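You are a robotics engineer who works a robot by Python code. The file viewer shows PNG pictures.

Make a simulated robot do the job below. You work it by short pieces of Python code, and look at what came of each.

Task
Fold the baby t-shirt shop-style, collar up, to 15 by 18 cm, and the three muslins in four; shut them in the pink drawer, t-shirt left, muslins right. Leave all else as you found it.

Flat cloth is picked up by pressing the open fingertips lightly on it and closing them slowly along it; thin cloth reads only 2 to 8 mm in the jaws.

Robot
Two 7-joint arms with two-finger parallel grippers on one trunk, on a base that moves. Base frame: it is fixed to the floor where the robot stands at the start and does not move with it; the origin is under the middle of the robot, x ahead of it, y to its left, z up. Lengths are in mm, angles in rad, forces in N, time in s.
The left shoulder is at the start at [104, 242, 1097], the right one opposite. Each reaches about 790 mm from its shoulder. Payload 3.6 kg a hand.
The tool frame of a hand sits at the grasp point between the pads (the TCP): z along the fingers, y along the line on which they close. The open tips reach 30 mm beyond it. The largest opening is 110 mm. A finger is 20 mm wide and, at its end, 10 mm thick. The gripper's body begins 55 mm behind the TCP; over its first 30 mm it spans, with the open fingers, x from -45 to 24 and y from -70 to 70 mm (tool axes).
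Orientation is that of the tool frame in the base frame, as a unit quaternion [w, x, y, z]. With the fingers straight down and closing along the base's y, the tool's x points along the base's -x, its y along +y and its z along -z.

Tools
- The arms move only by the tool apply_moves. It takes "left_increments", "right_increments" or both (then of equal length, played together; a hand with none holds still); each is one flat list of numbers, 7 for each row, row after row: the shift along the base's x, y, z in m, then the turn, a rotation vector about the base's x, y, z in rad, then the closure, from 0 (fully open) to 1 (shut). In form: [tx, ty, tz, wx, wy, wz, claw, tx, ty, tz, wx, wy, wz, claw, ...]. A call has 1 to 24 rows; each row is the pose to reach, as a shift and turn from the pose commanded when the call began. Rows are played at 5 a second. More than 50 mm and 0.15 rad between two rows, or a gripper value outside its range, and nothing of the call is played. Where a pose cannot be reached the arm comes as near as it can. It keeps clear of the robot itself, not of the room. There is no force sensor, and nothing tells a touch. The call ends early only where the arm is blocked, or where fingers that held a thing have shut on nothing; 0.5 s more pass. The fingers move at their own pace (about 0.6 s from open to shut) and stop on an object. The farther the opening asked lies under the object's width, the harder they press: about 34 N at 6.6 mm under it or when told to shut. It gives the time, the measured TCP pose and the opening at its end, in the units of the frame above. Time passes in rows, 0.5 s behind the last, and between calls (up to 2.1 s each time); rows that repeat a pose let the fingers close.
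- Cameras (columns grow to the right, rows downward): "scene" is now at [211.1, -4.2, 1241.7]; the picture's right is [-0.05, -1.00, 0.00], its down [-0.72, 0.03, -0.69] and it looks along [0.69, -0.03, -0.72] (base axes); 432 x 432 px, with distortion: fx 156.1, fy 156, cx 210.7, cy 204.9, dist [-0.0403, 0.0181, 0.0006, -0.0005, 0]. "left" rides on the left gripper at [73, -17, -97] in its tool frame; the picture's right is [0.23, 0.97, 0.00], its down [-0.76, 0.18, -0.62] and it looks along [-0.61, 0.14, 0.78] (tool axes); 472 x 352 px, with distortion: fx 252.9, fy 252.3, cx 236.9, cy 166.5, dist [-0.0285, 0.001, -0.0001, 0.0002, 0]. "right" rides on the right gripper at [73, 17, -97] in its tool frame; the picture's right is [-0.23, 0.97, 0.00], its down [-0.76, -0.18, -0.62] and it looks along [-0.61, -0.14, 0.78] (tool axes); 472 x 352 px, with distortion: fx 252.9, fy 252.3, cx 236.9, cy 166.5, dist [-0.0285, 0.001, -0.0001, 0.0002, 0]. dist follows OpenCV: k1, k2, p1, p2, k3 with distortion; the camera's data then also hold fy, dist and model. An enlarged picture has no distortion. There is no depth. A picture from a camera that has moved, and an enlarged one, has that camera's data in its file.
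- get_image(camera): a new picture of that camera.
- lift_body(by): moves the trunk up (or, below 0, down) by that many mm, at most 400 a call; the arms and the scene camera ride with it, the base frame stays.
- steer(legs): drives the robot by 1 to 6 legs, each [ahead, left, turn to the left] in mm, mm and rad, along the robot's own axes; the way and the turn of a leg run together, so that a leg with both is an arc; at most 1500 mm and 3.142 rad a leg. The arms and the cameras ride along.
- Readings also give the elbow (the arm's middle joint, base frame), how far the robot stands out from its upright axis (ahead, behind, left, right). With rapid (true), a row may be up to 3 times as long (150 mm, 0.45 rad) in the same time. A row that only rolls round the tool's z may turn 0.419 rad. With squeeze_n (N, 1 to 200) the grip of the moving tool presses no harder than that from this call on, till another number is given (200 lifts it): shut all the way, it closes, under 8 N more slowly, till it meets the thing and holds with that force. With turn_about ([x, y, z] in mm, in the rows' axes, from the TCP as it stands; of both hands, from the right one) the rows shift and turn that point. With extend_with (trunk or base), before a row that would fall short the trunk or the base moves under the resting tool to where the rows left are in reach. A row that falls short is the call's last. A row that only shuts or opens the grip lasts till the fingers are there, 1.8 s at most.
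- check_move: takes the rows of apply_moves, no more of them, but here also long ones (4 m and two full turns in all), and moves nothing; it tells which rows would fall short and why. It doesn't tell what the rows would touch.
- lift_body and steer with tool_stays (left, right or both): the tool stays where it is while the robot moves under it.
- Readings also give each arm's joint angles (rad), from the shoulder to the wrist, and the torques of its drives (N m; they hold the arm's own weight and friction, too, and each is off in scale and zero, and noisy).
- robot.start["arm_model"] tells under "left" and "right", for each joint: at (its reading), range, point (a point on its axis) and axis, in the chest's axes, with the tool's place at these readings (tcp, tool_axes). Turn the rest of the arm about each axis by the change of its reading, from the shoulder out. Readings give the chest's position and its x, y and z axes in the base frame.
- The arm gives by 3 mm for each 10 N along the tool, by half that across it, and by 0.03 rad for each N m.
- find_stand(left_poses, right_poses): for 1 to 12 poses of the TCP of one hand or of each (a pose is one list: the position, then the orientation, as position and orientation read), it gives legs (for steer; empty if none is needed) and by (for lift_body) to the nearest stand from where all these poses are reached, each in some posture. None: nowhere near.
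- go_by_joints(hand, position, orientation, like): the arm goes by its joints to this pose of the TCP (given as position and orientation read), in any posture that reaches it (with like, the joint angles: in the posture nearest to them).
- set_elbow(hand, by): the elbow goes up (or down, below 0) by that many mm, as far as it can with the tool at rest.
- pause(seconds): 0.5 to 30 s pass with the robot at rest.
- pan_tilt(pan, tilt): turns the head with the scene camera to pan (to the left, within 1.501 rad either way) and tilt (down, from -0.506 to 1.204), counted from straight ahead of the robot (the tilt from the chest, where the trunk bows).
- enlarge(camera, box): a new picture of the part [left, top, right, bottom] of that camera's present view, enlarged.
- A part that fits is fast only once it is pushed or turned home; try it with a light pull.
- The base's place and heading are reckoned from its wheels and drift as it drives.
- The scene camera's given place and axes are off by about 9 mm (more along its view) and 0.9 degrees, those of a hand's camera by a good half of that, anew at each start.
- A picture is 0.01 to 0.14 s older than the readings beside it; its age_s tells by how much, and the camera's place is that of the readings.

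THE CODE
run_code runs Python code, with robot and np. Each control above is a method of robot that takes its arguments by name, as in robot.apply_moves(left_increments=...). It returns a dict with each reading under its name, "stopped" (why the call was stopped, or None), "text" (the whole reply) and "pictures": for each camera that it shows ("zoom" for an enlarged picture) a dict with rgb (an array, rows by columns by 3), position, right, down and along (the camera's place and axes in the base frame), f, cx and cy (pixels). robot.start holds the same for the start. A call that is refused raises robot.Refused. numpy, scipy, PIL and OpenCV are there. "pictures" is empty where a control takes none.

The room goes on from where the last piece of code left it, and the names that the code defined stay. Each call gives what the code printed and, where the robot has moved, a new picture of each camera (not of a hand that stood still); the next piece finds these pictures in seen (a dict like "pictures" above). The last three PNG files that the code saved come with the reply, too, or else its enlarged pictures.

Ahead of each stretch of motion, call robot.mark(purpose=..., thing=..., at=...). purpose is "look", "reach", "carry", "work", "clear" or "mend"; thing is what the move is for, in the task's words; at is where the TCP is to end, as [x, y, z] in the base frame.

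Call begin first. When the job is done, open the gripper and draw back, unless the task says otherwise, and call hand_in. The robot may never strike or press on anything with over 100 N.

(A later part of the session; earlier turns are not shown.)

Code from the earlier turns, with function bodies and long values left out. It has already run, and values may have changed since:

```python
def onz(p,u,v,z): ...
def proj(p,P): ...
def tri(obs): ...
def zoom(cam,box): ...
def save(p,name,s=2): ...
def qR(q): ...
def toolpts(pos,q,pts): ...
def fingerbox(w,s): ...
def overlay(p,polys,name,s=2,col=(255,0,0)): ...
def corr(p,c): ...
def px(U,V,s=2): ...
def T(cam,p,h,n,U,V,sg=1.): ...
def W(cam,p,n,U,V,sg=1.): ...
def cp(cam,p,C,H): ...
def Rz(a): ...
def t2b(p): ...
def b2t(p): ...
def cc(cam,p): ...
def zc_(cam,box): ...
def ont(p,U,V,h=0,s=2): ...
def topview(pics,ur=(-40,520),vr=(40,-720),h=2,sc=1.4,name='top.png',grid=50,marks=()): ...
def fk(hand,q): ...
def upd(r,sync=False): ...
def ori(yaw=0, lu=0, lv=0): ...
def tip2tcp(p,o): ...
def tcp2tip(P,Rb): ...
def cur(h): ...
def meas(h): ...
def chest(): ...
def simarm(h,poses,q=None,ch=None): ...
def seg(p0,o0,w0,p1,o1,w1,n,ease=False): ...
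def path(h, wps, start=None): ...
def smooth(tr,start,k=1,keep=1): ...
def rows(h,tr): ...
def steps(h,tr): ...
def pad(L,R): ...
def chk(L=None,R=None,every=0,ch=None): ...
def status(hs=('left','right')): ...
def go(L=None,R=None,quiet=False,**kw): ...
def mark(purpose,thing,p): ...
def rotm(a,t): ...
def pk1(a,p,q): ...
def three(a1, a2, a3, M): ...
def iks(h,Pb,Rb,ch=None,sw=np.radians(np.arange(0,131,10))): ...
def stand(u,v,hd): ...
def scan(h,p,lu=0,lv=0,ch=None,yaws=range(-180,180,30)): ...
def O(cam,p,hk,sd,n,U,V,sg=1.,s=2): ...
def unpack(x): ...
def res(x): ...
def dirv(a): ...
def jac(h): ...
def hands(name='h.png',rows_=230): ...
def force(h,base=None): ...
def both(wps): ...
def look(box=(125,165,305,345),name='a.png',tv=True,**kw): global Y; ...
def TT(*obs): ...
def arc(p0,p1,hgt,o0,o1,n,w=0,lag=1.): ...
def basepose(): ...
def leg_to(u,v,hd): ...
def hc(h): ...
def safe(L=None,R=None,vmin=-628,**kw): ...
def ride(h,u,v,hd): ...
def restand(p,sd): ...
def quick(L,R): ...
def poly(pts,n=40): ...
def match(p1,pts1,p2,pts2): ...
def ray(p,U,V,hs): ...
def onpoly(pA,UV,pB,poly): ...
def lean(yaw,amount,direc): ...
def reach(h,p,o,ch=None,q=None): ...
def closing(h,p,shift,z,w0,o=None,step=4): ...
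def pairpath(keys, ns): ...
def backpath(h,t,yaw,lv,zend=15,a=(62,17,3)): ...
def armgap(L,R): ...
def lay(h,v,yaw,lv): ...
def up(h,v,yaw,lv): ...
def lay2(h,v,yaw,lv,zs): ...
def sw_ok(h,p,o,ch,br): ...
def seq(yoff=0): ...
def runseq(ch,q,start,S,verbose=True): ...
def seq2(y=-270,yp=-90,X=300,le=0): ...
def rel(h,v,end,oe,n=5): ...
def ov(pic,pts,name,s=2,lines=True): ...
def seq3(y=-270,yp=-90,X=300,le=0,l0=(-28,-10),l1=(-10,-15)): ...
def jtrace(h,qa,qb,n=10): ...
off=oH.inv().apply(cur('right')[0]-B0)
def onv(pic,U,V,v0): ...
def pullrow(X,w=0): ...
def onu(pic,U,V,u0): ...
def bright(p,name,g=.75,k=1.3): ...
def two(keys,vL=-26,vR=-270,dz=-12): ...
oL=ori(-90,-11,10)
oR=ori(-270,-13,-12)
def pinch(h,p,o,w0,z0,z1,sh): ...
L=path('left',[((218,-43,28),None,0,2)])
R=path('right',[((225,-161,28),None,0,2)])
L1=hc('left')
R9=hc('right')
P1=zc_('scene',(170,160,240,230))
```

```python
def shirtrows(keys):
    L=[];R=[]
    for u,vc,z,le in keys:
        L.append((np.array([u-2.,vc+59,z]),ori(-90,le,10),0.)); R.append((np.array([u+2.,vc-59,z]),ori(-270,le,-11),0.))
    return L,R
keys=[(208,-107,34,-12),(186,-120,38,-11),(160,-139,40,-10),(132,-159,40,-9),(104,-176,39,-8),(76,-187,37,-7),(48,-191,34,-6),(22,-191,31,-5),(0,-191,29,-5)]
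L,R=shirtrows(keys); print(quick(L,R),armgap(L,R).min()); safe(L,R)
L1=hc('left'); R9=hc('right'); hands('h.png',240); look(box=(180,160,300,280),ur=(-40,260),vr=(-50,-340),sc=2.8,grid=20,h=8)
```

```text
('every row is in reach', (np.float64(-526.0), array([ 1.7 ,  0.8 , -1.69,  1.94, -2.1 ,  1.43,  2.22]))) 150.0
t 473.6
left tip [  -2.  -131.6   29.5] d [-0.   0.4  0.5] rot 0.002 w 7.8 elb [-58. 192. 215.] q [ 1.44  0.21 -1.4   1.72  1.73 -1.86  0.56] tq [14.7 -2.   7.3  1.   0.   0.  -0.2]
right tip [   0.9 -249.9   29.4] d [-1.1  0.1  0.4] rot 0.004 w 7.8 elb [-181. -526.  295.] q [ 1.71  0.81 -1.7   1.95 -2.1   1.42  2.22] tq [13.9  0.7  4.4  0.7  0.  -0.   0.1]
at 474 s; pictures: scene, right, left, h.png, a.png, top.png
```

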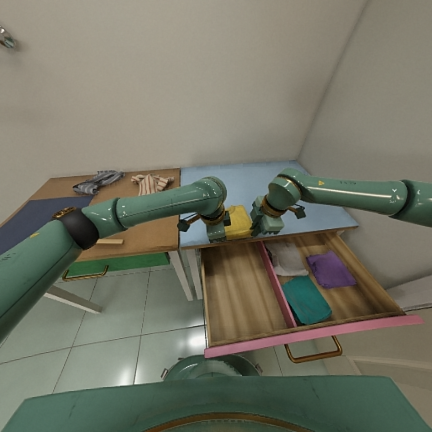

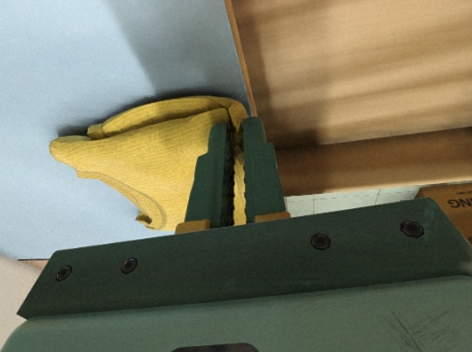

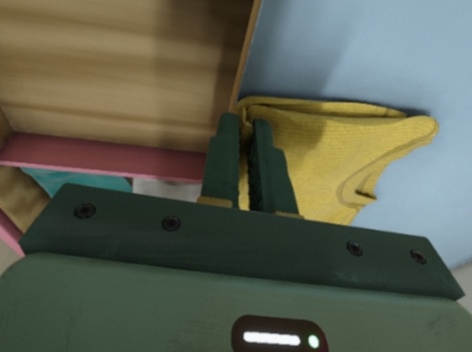

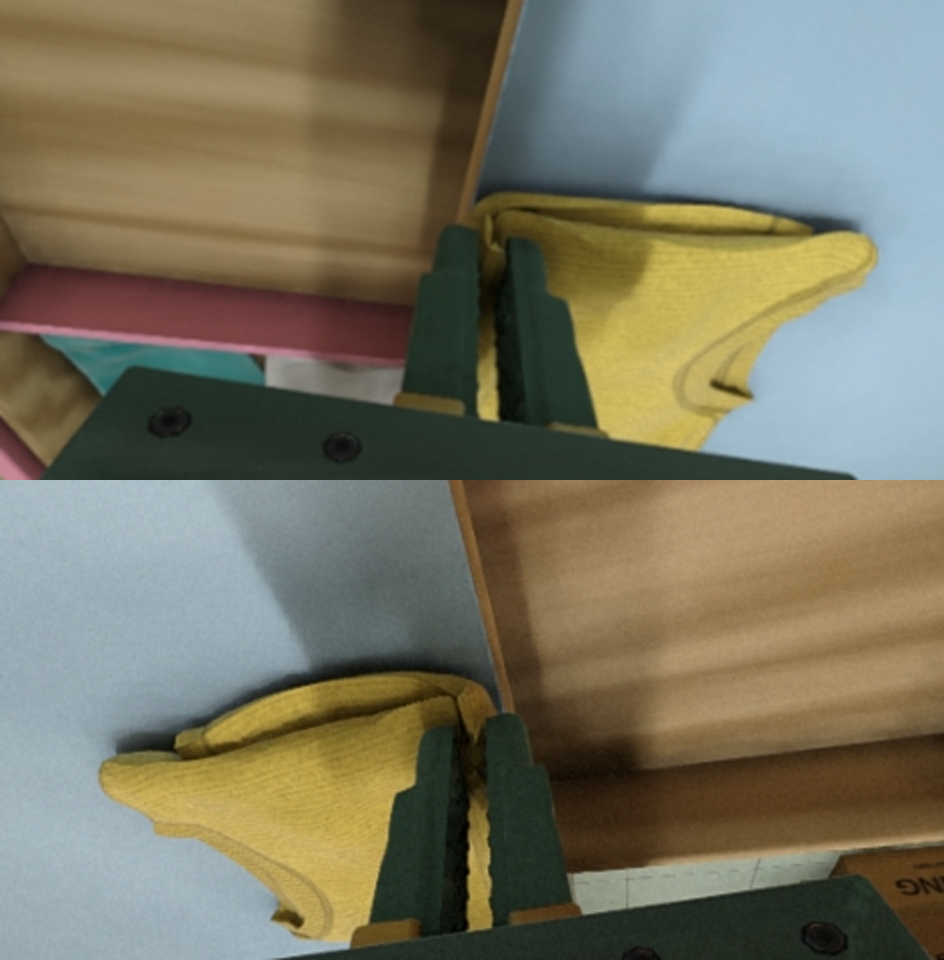

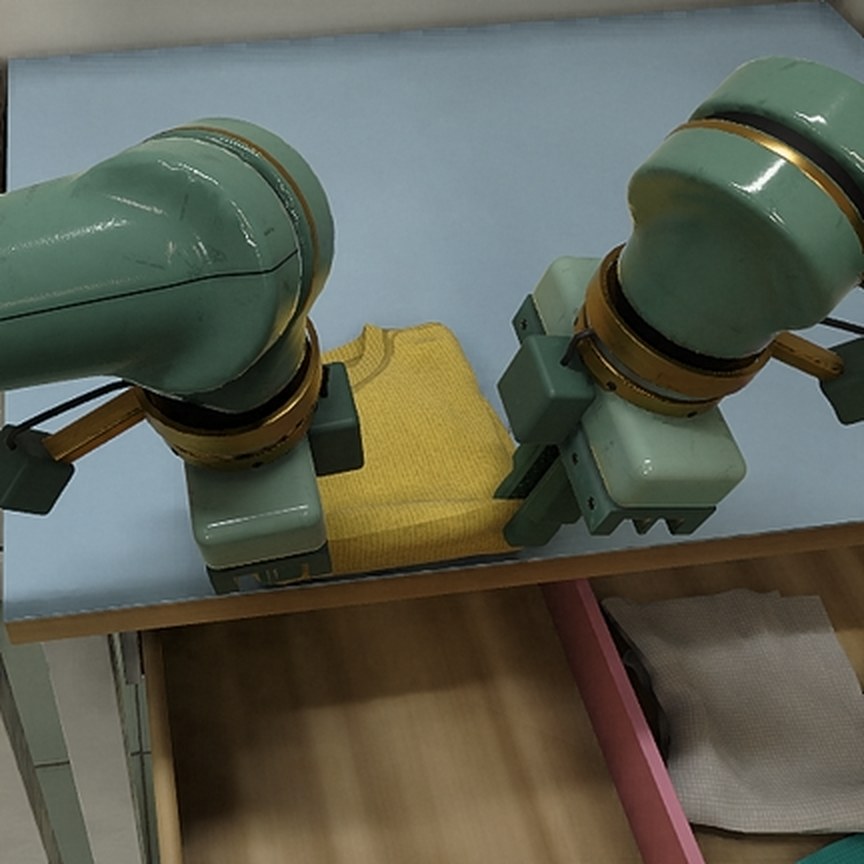

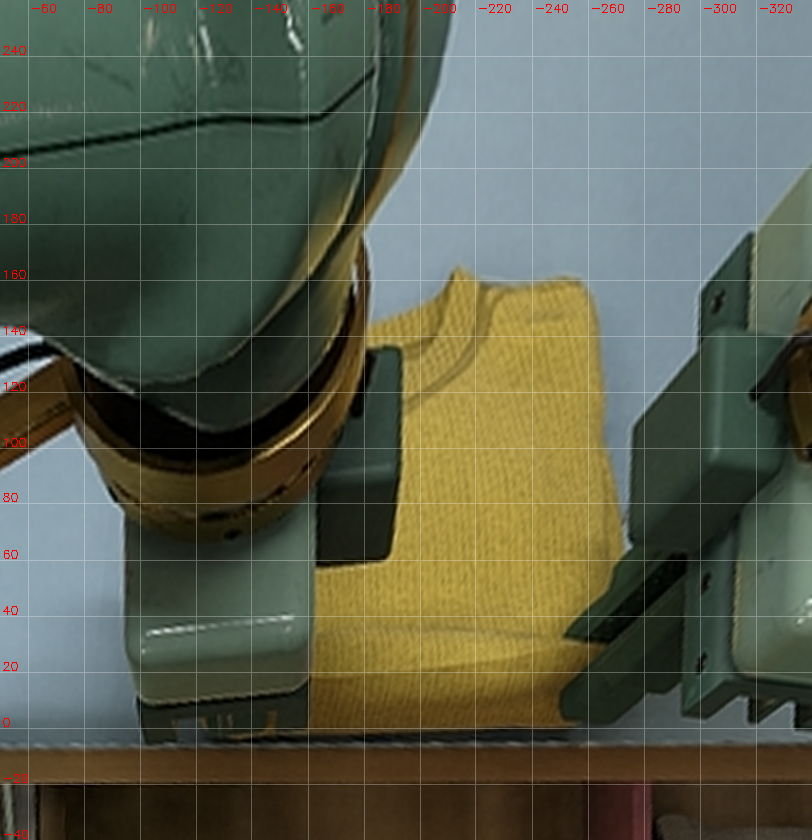

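```python
keys=[(-28,-191,22,-5),(-59,-191,9,-4),(-89,-191,-12,-4),(-116,-191,-36,-3),(-142,-191,-57,-2),(-166,-191,-73,-1),(-188,-191,-84,0),(-206,-191,-90,0),(-219,-191,-92,0)]
L,R=shirtrows(keys); chk(L,R); print(armgap(L,R).min()); safe(L,R)
L1=hc('left'); R9=hc('right'); hands('h.png',240); P1=zc_('scene',(190,225,320,355)); save(P1,'a.png')
```

```text
left 9 rows; step 37 mm 0.017 rad | err max 0.0 elbow v min 176 z min 115 end [-117.  176.  115.] [ 1.1   0.14 -1.73  2.04  1.33 -1.83  1.02] dq max 0.09
right 9 rows; step 37 mm 0.017 rad | err max 0.0 elbow v min -561 z min 223 end [-255. -561.  223.] [ 1.32  1.   -1.96  2.42 -2.72  1.3   2.71] dq max 0.10
every row is in reach
150.0
t 475.9
left tip [-221.4 -132.3  -91.9] d [-0.4 -0.3  0.1] rot 0.002 w 7.8 elb [-114.  174.  119.] q [ 1.12  0.14 -1.75  2.05  1.34 -1.82  1.03] tq [ 8.9 -3.6  5.6  3.4 -0.   0.2 -0.1]
right tip [-218.2 -250.   -91.7] d [-1.2 -0.   0.3] rot 0.006 w 7.8 elb [-257. -563.  222.] q [ 1.32  1.   -1.96  2.43 -2.73  1.3   2.7 ] tq [8.2 3.1 1.8 5.6 0.1 0.  0.1]
at 477 s; pictures: scene, right, left, h.png, a.png
```

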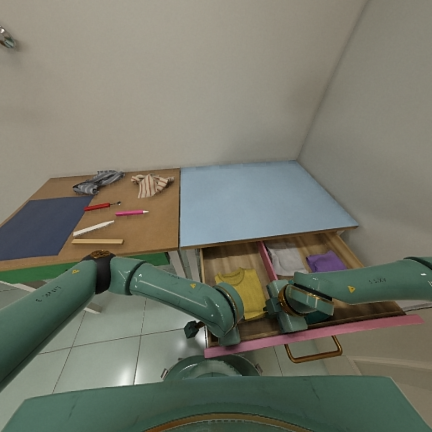

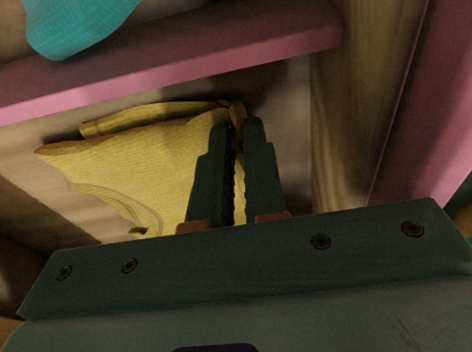

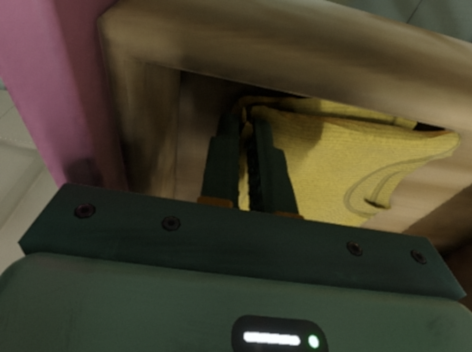

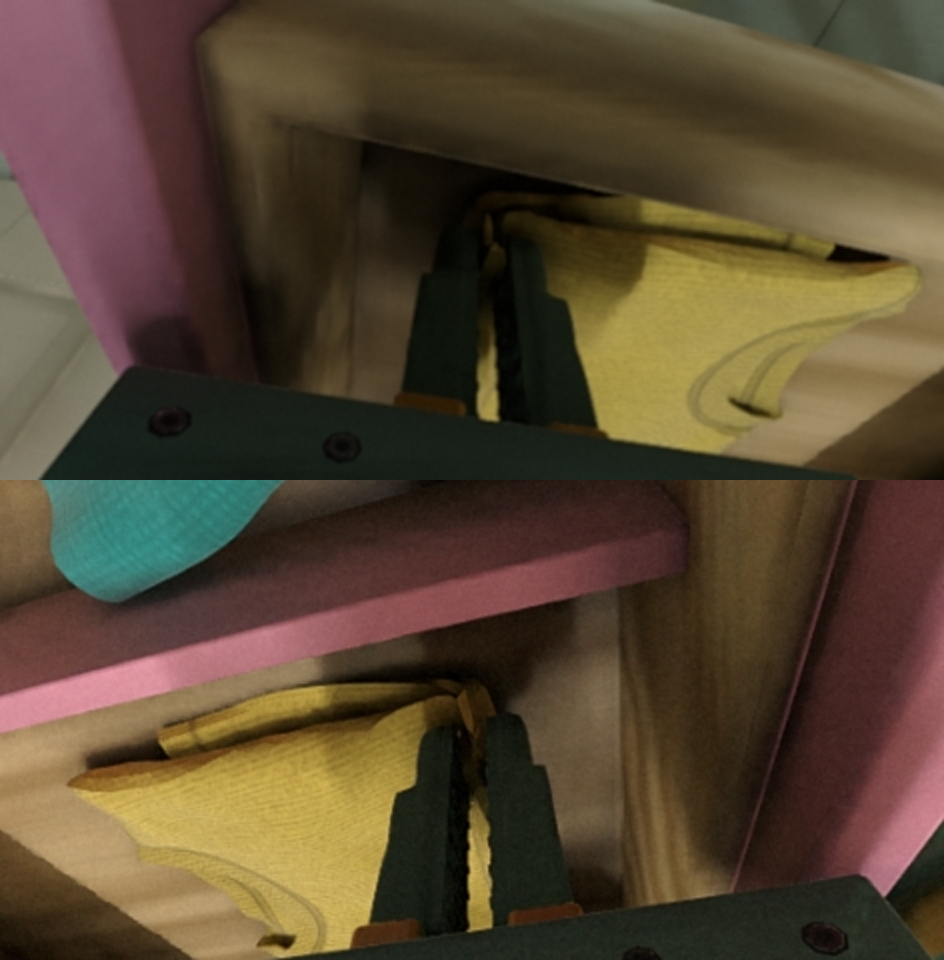

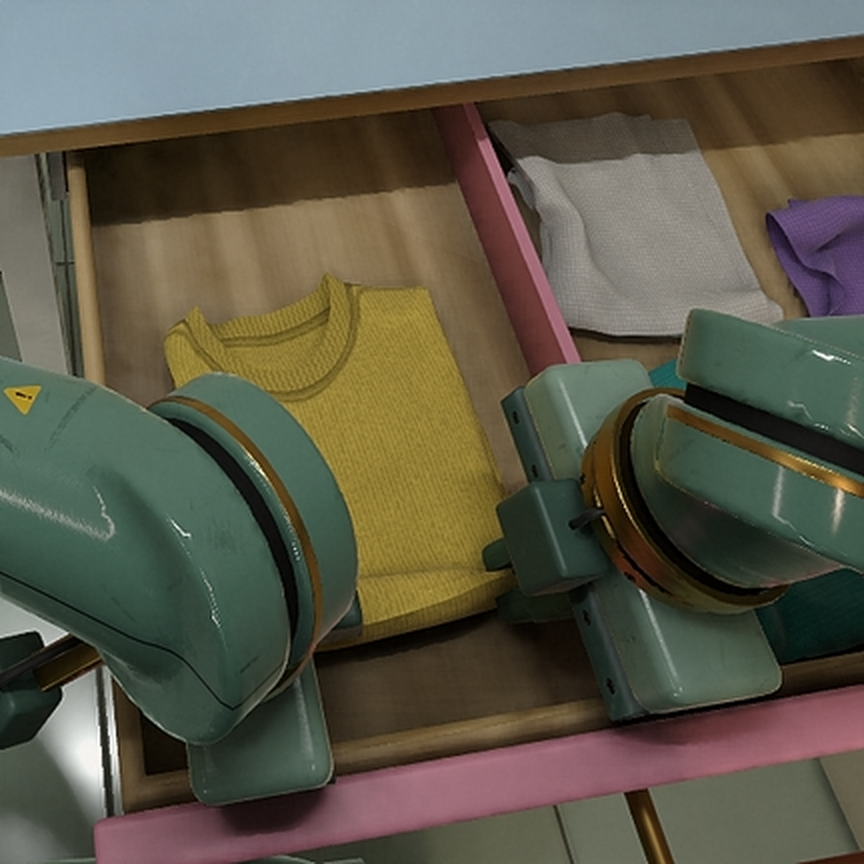

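```python
L=path('left',[((-221,-132,-97),None,32,2),((-222,-128,-62),ori(-90,2,10),32,2),((-215,-110,-10),ori(-90,2,10),32,2),((-170,20,70),ori(-90,0,6),32,4),((-150,130,90),ori(-90,0,2),32,3)])
R=path('right',[((-217,-250,-97),None,32,2),((-218,-253,-62),ori(-270,9,-11),32,2),((-195,-268,-25),ori(-270,13,-11),32,2),((-125,-370,25),ori(-270,6,-8),30,4),((-135,-470,30),ori(-270,3,-5),28,3)])
chk(L,R); print(armgap(L,R).min())
mark('clear','baby t-shirt',R[-1][0]); safe(L,R)
L1=hc('left'); R9=hc('right'); hands('h.png',240); P1=zc_('scene',(195,235,305,345)); bright(P1,'a.png',.85,1.15)
topview([P1],ur=(-280,0),vr=(-50,-340),h=-108,sc=3,name='top.png',grid=20)
```

```text
left 13 rows; step 39 mm 0.023 rad | err max 33.8 elbow v min 176 z min 116 end [-145.  416.  324.] [ 1.84  1.03 -1.66  2.49  2.15 -1.81  0.54] dq max 0.16
right 13 rows; step 33 mm 0.078 rad | err max 0.0 elbow v min -613 z min 219 end [-377. -613.  315.] [ 1.84  1.5  -1.86  2.14 -2.09  1.62  1.62] dq max 0.17
left hand would fall short: row 10, 11, 12, 13 (row 10: joint 4 at its end (1 is at the shoulder); short by 26.0 mm and 0.017 rad; the last pose is in reach with the trunk moved by 100.0 mm; with extend_with the robot looks for a place from which the rows are in reach)
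150.0
Traceback (most recent call last):
  File "code258", line 4, in <module>
    mark('clear','baby t-shirt',R[-1][0]); safe(L,R)
                                           ~~~~^^^^^
  File "code44", line 6, in safe
    assert 'every row is in reach' in t,t
           ^^^^^^^^^^^^^^^^^^^^^^^^^^^^
AssertionError: left hand would fall short: row 10, 11, 12, 13 (row 10: joint 4 at its end (1 is at the shoulder); short by 26.0 mm and 0.017 rad; the last pose is in reach with the trunk moved by 100.0 mm; with extend_with the robot looks for a place from which the rows are in reach)
at 477 s; pictures: scene
```

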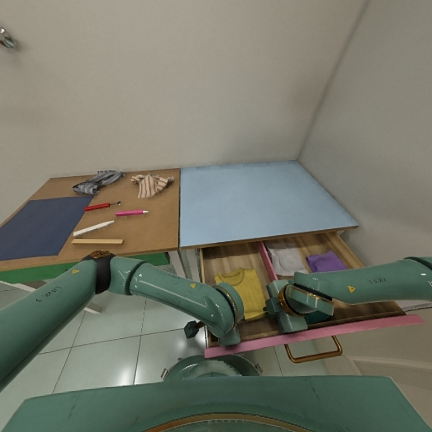

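```python
L=path('left',[((-221,-132,-97),None,32,2),((-222,-128,-62),ori(-90,2,10),32,2),((-205,-118,-10),ori(-90,3,8),32,2),((-120,-10,70),ori(-90,2,3),32,4),((-72,100,105),ori(-90,0,0),32,3)])
chk(L,R); safe(L,R)
L1=hc('left'); R9=hc('right'); hands('h.png',240); P1=zc_('scene',(195,235,305,345)); bright(P1,'a.png',.85,1.15)
topview([P1],ur=(-280,0),vr=(-50,-340),h=-108,sc=3,name='top.png',grid=20)
```

```text
left 13 rows; step 41 mm 0.022 rad | err max 0.0 elbow v min 175 z min 116 end [-116.  384.  293.] [ 1.65  0.89 -1.38  2.33  2.25 -2.08  0.65] dq max 0.13
right 13 rows; step 33 mm 0.078 rad | err max 0.0 elbow v min -613 z min 219 end [-377. -613.  315.] [ 1.84  1.5  -1.86  2.14 -2.09  1.62  1.62] dq max 0.17
every row is in reach
t 480.4
left tip [-72.   99.9 105.2] d [-0.  -0.1  0.2] rot 0.002 w 31.8 elb [-116.  385.  292.] q [ 1.64  0.89 -1.37  2.33  2.25 -2.09  0.66] tq [11.2  0.4  6.1 -0.6 -0.1  0.  -0.1]
right tip [-134.9 -469.9   29.9] d [ 0.1  0.1 -0.1] rot 0.002 w 28.9 elb [-377. -612.  316.] q [ 1.83  1.51 -1.85  2.14 -2.09  1.61  1.62] tq [7.6 0.6 4.1 1.3 0.  0.1 0.1]
at 480 s; pictures: scene, right, left, h.png, a.png, top.png
```

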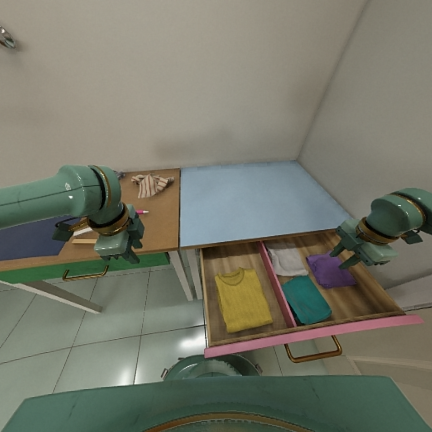

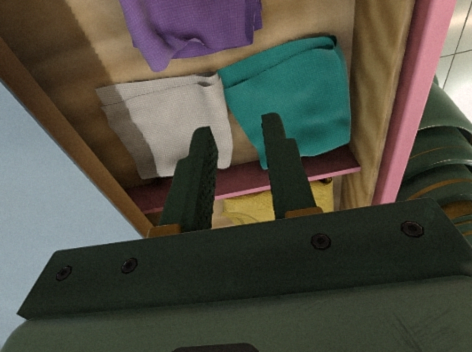

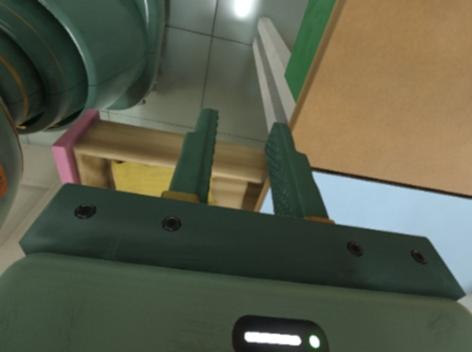

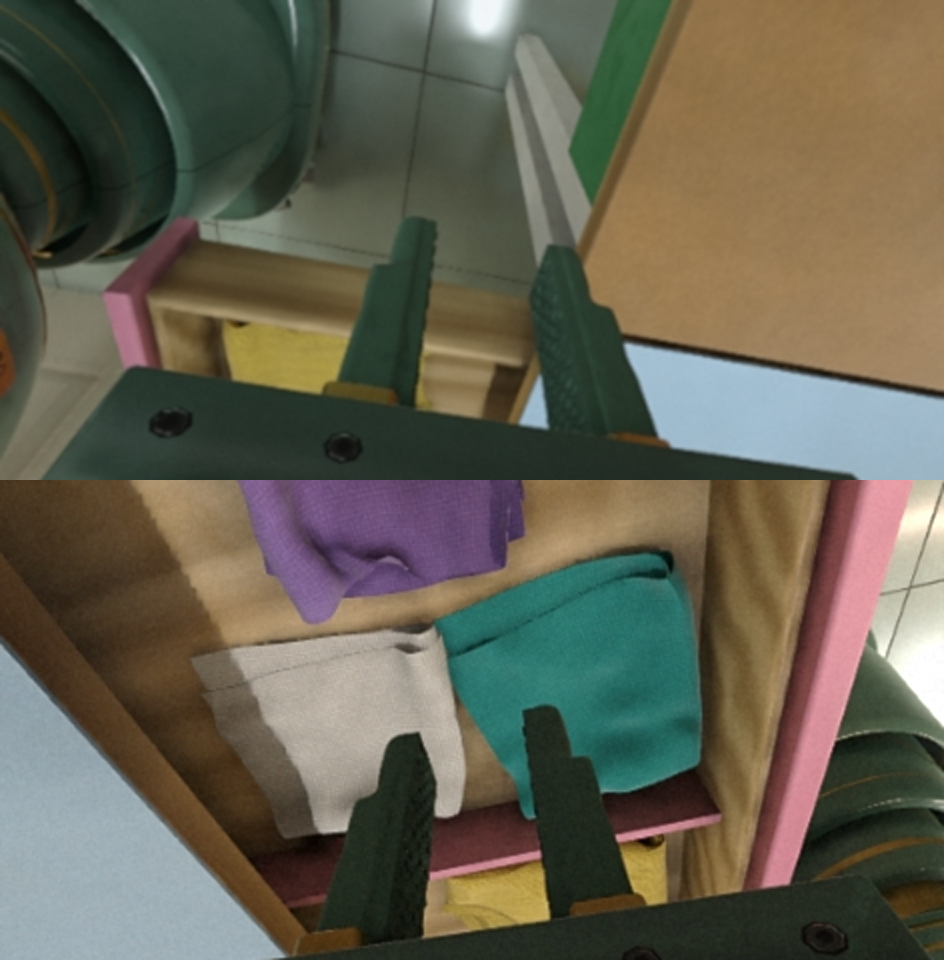

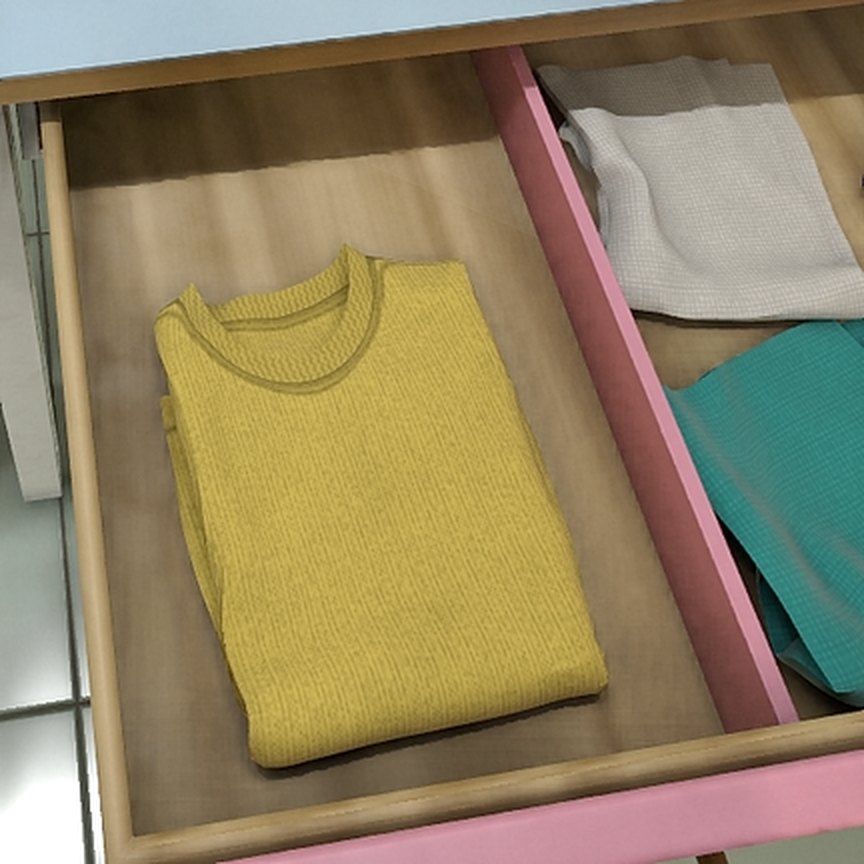

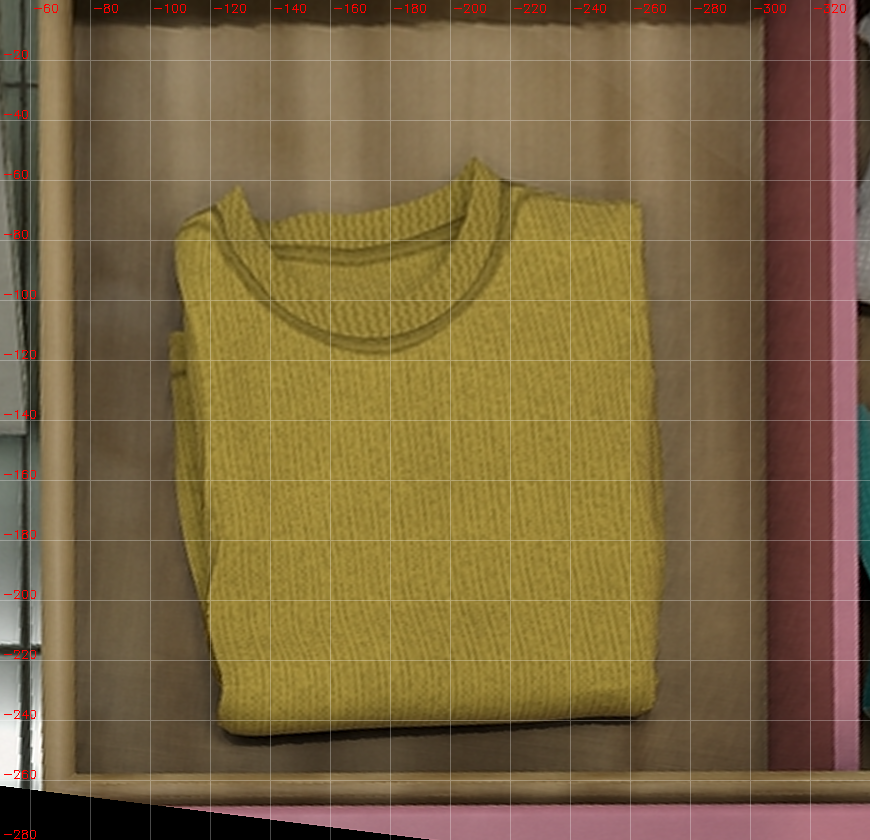

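```python
P2=zc_('scene',(262,232,367,337)); bright(P2,'a.png',.8,1.15)
topview([P2],ur=(-280,50),vr=(-300,-640),h=-110,sc=2.6,name='top.png',grid=20)
P3=zc_('right',(85,10,375,228)); bright(P3,'c.png',.75,1.15)
```

```text
at 480 s; pictures: a.png, top.png, c.png
```

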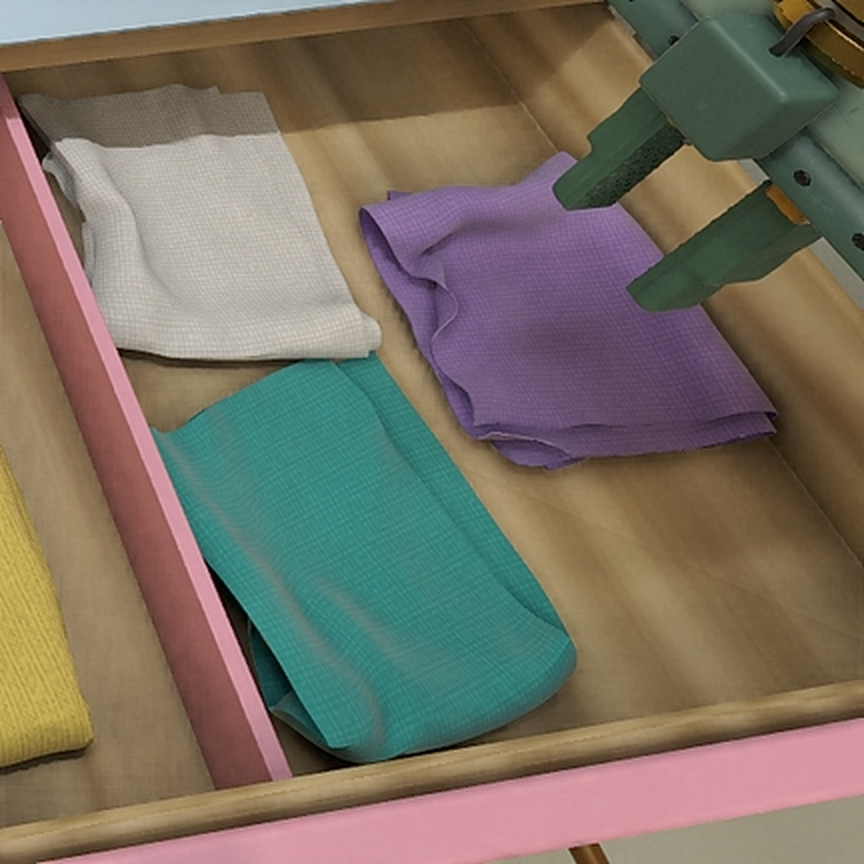

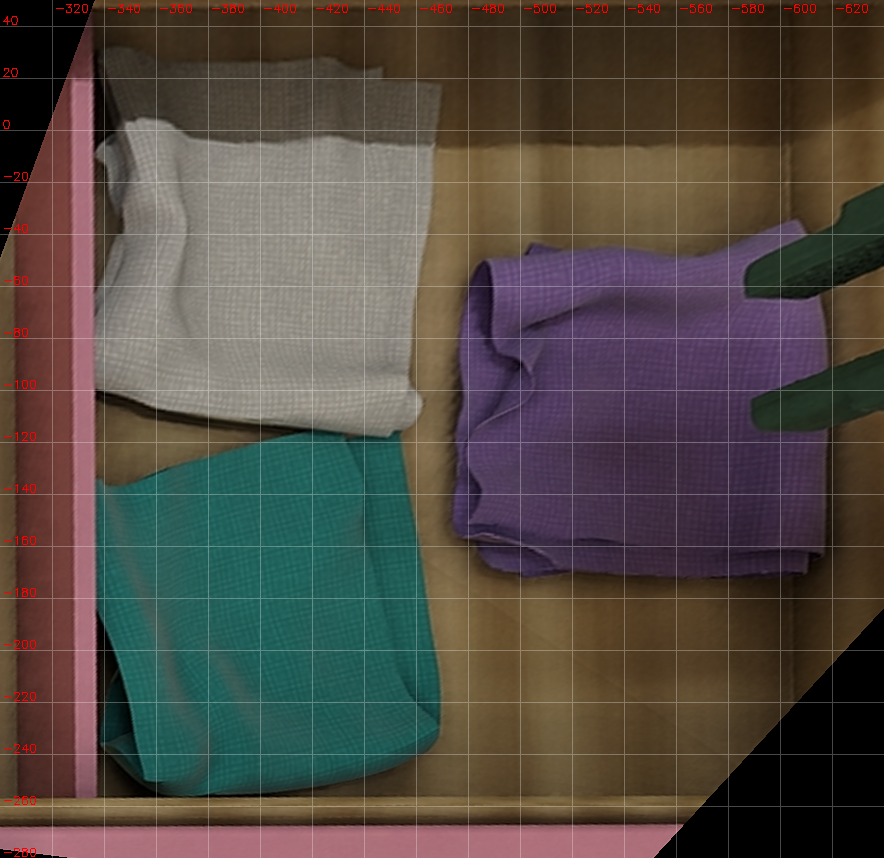

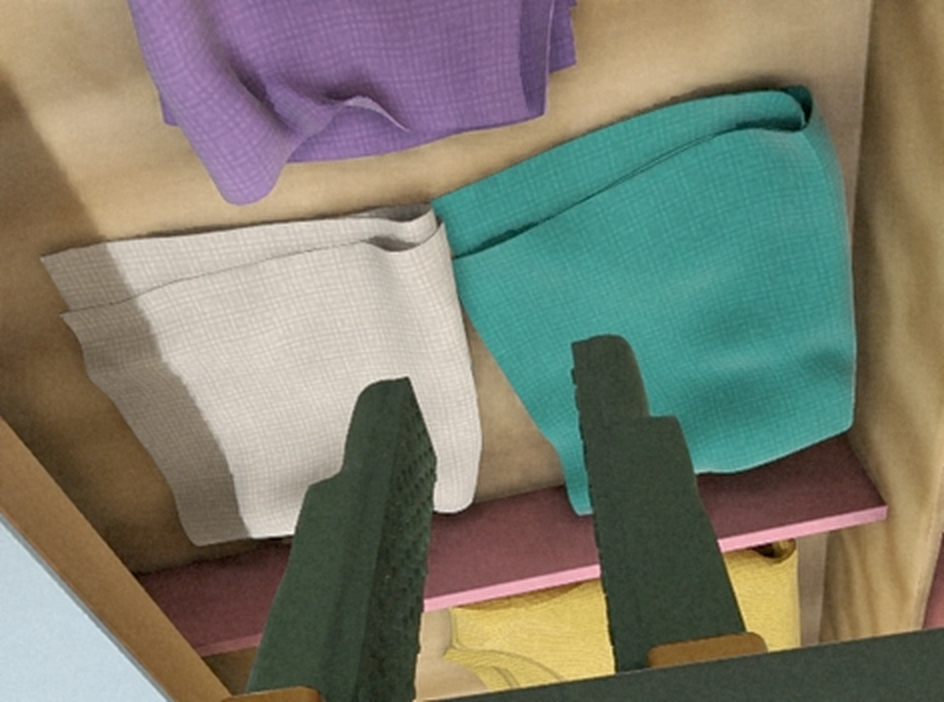

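```python
print('teal near-left top',TT((P2,331,745),(P3,852,428)))
print('teal right near',TT((P2,576,655),(P3,808,122)))
print('teal far-left',TT((P2,152,427),(P3,572,510)))
print('grey far-left',TT((P2,22,95),(P3,192,543)),'grey far right',TT((P2,263,92),(P3,41,257)),TT((P2,217,87),(P3,61,314)))
print('grey near right',TT((P2,366,357),(P3,443,222)))
print('purple pucker',TT((P2,457,308),(P3,368,98)),'far-left',TT((P2,361,208),(P3,245,203)))
print('shirt',TT((P1,346,244),(R9,448,408)))
```

```text
teal near-left top (array([-252.2, -343.4,  -82.2]), [1.0, 1.0])
teal right near (array([-236.3, -457.7,  -95.2]), [0.0, 0.0])
teal far-left (array([-141.4, -327.4,  -85.8]), [0.9, 0.9])
grey far-left (array([  26.5, -338.1, -103.4]), [1.4, 1.4]) grey far right (array([  15.6, -470.4, -111.4]), [2.1, 2.1]) (array([  22.9, -448.8, -113.6]), [1.9, 1.9])
grey near right (array([-119.7, -448.7, -109.9]), [1.3, 1.3])
purple pucker (array([-108.9, -494.5,  -97.4]), [2.3, 2.3]) far-left (array([ -60.7, -475.3,  -95.7]), [4.2, 4.2])
shirt (array([ -54.3, -213.6, -128.8]), [8.9, 8.9])
at 480 s; pictures: none, as the robot has not moved
```

```python
o=ori(-270,0,-6)
R=path('right',[((-175,-410,-12),ori(-270,3,-8),60,3),((-195,-356,-68),o,72,3),((-195,-352,-104),o,72,3),((-195,-352,-106),o,72,1),((-195,-356,-70),o,72,2),((-205,-425,-22),ori(-270,4,-9),40,3),((-240,-468,12),ori(-270,7,-9),26,2)])
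chk(R=R); mark('work','teal muslin',(-195,-352,-106)); safe(R=R)
R9=hc('right'); bright(R9,'c.png',.8,1.15); P2=zc_('scene',(262,232,367,337)); bright(P2,'a.png',.8,1.15)
```

```text
right 17 rows; step 32 mm 0.029 rad | err max 0.0 elbow v min -613 z min 265 end [-469. -605.  317.] [ 1.74  1.8  -1.89  2.34 -2.1   1.58  1.54] dq max 0.17
every row is in reach
t 484.3
right tip [-240.7 -467.6   12.3] d [-0.7  0.4  0.3] rot 0.002 w 25.9 elb [-470. -604.  317.] q [ 1.74  1.8  -1.89  2.34 -2.1   1.58  1.54] tq [2.1 0.9 3.2 1.6 0.  0.2 0.2]
at 484 s; pictures: scene, right, c.png, a.png
```

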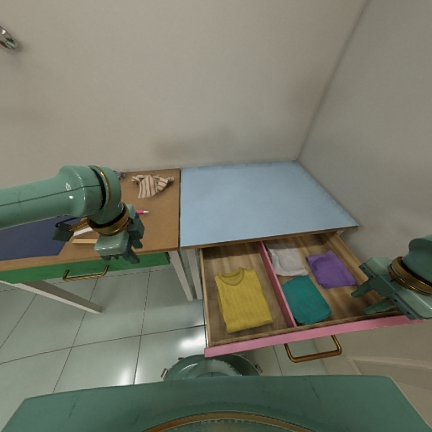

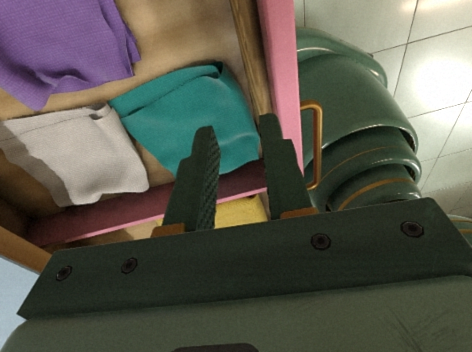

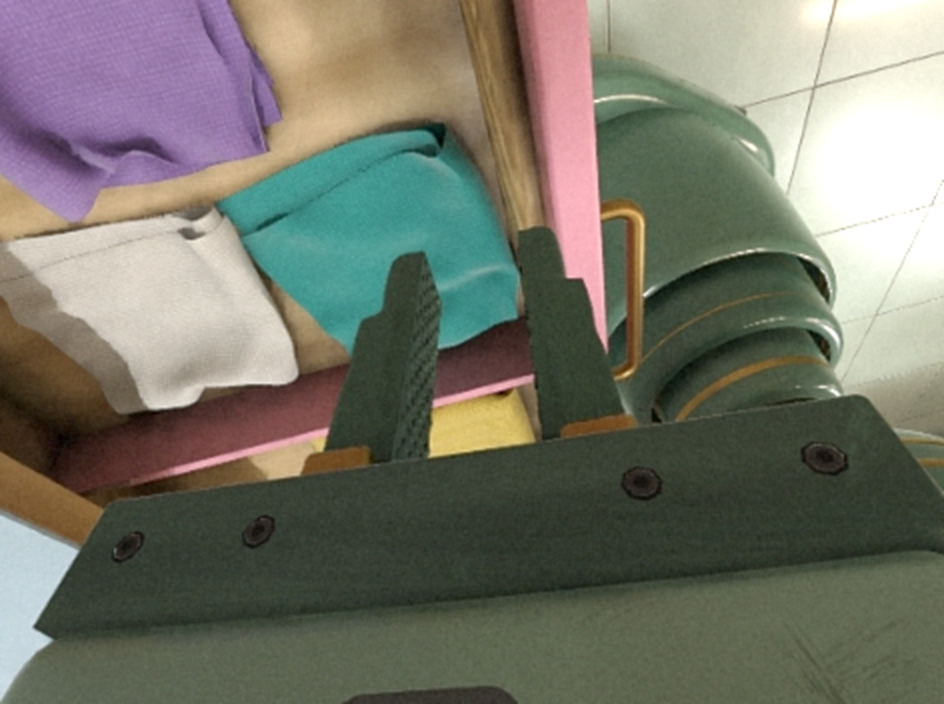

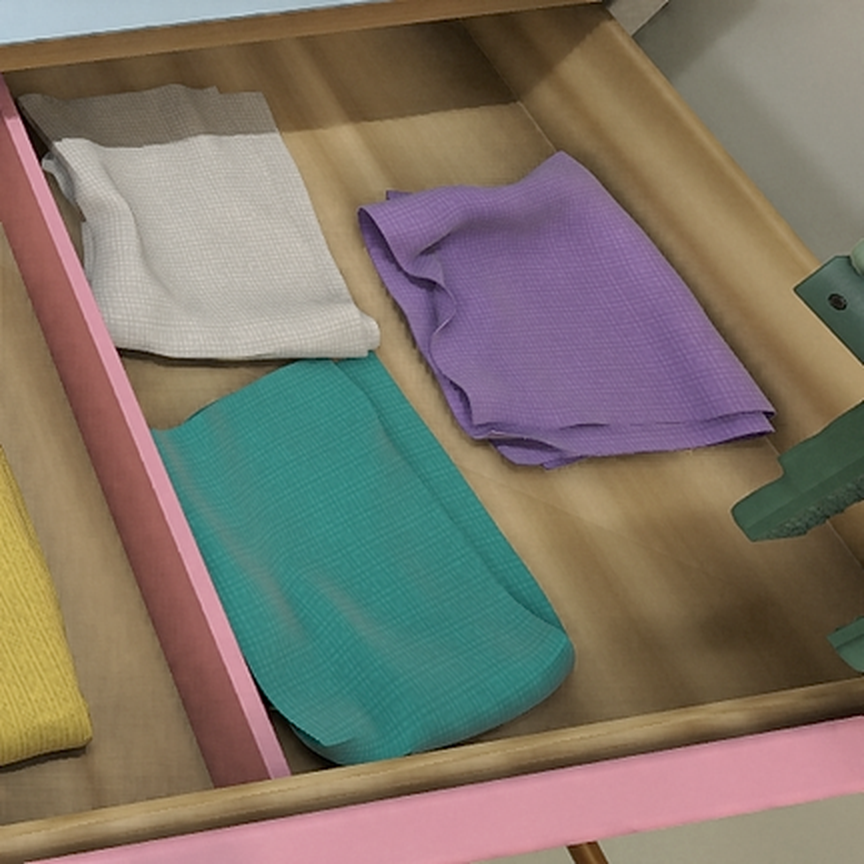

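```python
P4=zc_('scene',(275,325,355,375)); save(P4,'a.png')
print(P4['rgb'].shape)
for z in (-78,-82): print(z,[ont(R9,U,V,z) for U,V in [(634,225),(636,290),(636,355),(615,208)]])
print('panel top front edge',[ont(R9,U,V,-29) for U,V in [(587,0),(603,270)]])
```

```text
(432, 432, 3)
-78 [array([-322.4, -396.1,  -78. ]), array([-324. , -348.5,  -78. ]), array([-324.8, -286.9,  -78. ]), array([-312.7, -409.7,  -78. ])]
-82 [array([-323.9, -392.7,  -82. ]), array([-325.6, -344.2,  -82. ]), array([-326.4, -281.5,  -82. ]), array([-314. , -406.7,  -82. ])]
panel top front edge [array([-290.2, -518.9,  -29. ]), array([-290.8, -417.6,  -29. ])]
at 484 s; pictures: a.png
```

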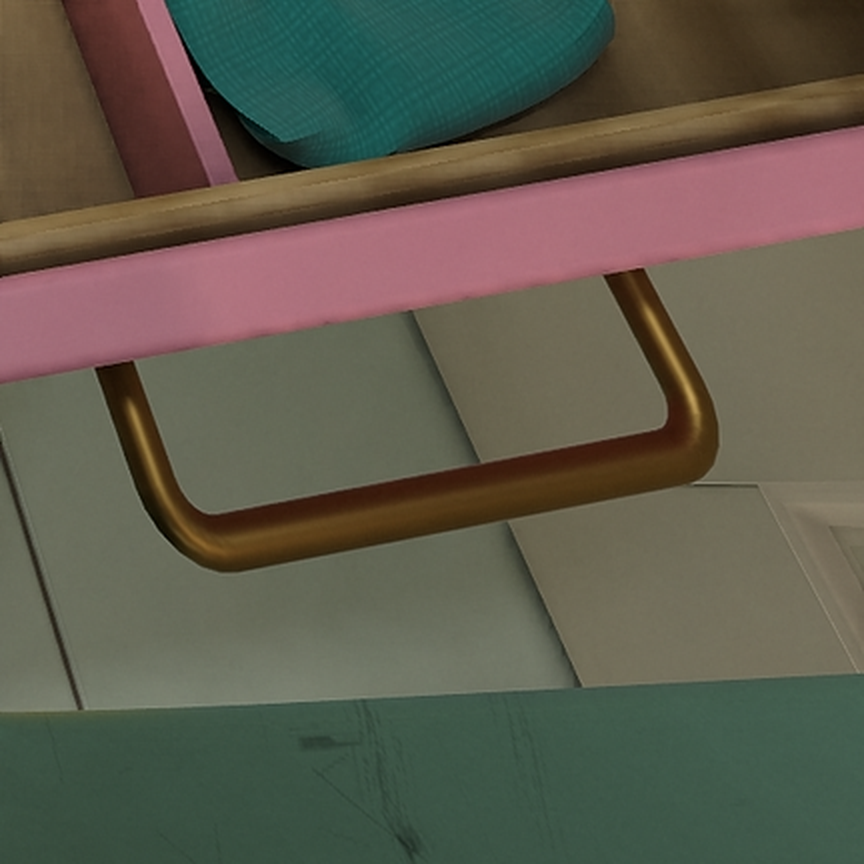

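```python
B0=np.array([-34.5,-374.,-79.])
def pushrow(X,w=0):
    s=np.clip((X-15)/230,0,1); s2=np.clip((X-190)/80,0,1); o=ori(-270,-27+min(s,.935)*25,-12-8*s2); return (B0+[-X,0,0]+o.apply(off),o,float(w))
pg,og,_=pushrow(290)
R=path('right',[((-315,-448,-6),ori(-270,7,-16),24,2),((-325,-408,-42),ori(-270,2,-21),24,2),((-325,-382,-64),ori(-270,-1,-21),24,1),(pg,og,24,2),(None,None,0,1)])
Rp=[pushrow(X) for X in (284,272,254,230,204,178,152,126,100,76,54,36,22,13,8)]
chk(R=R+Rp,every=3)
```

```text
right 23 rows; step 40 mm 0.067 rad | err max 0.1 elbow v min -613 z min 288 end [-275. -587.  289.] [ 1.7   1.14 -2.27  2.05 -2.78  0.63  2.85] dq max 0.24
    [-278. -458.    3.] [ 1.71  1.92 -1.94  2.39 -2.08  1.5   1.49] [-506. -594.  321.] 0.0
    [-325. -408.  -42.] [ 1.71  2.04 -2.26  2.45 -2.09  1.14  1.51] [-546. -576.  316.] 0.0
    [-324. -370.  -91.] [ 1.67  1.82 -2.55  2.45 -2.45  0.74  2.04] [-489. -600.  308.] 0.0
    [-306. -370.  -91.] [ 1.7   1.76 -2.54  2.43 -2.42  0.75  2.07] [-471. -604.  304.] 0.0
    [-238. -371.  -91.] [ 1.8   1.5  -2.54  2.4  -2.6   0.84  2.41] [-389. -613.  299.] 0.0
    [-158. -371.  -91.] [ 1.79  1.34 -2.45  2.3  -2.69  0.77  2.63] [-335. -606.  299.] 0.0
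    [ -84. -371.  -90.] [ 1.73  1.22 -2.34  2.16 -2.76  0.68  2.78] [-298. -596.  294.] 0.0
    [ -42. -372.  -90.] [ 1.7   1.15 -2.27  2.07 -2.8   0.63  2.85] [-279. -588.  288.] 0.1
every row is in reach
at 484 s; pictures: scene
```

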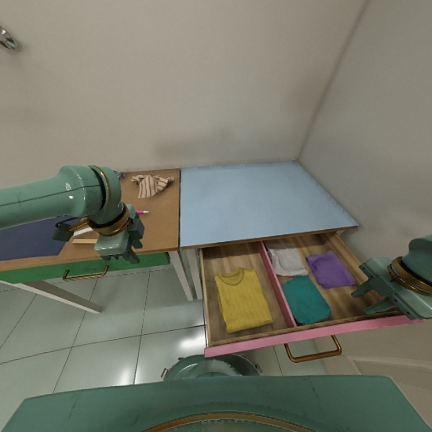

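```python
mark('reach','pink drawer handle',pg); safe(R=R,squeeze_n=30)
R9=hc('right'); save(R9,'c.png')
```

```text
t 486.8
right tip [-322.4 -369.4  -89.6] d [1.9 0.4 1. ] rot 0.011 w 9.6 elb [-485. -601.  312.] q [ 1.6   1.81 -2.49  2.45 -2.46  0.71  2.06] tq [-3.8  2.5 -1.4  5.6  1.1  0.6  0.4]
at 487 s; pictures: scene, right, c.png
```

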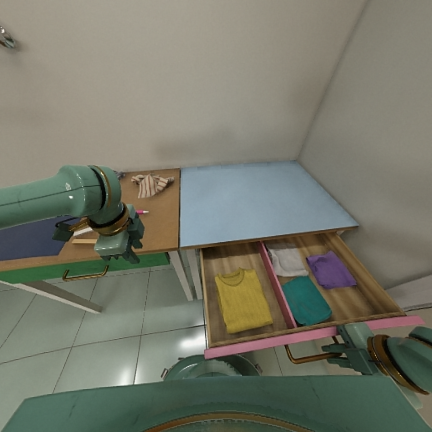

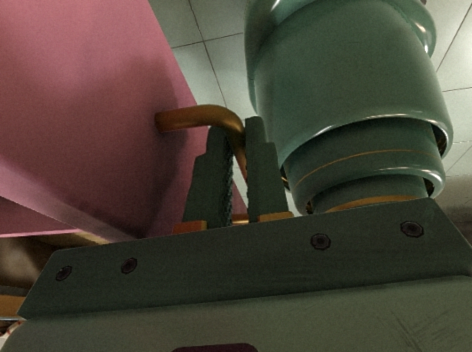

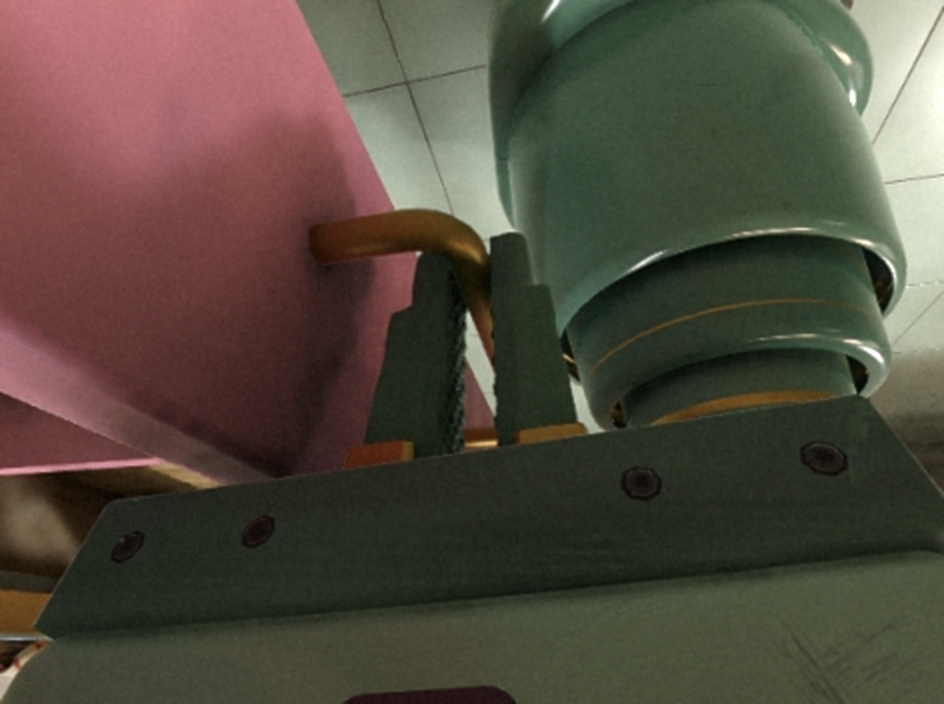

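```python
mark('work','pink drawer',pushrow(-4)[0]); safe(R=Rp)
R9=hc('right'); ov(R9,[[(0,v,0) for v in range(-200,-500,-30)],[(3,v,-30) for v in range(-200,-500,-30)]],'c.png',lines=False)
P4=zc_('scene',(185,215,355,300)); save(P4,'a.png')
```

```text
t 490.2
right tip [ -42.8 -374.5  -92.3] d [-5.3 -3.  -2.3] rot 0.024 w 10.4 elb [-303. -593.  262.] q [ 1.42  1.22 -1.92  2.06 -2.68  0.72  2.57] tq [13.7 -1.   7.1  5.2 -0.7 -1.6  0.8]
at 490 s; pictures: scene, right, c.png, a.png
```

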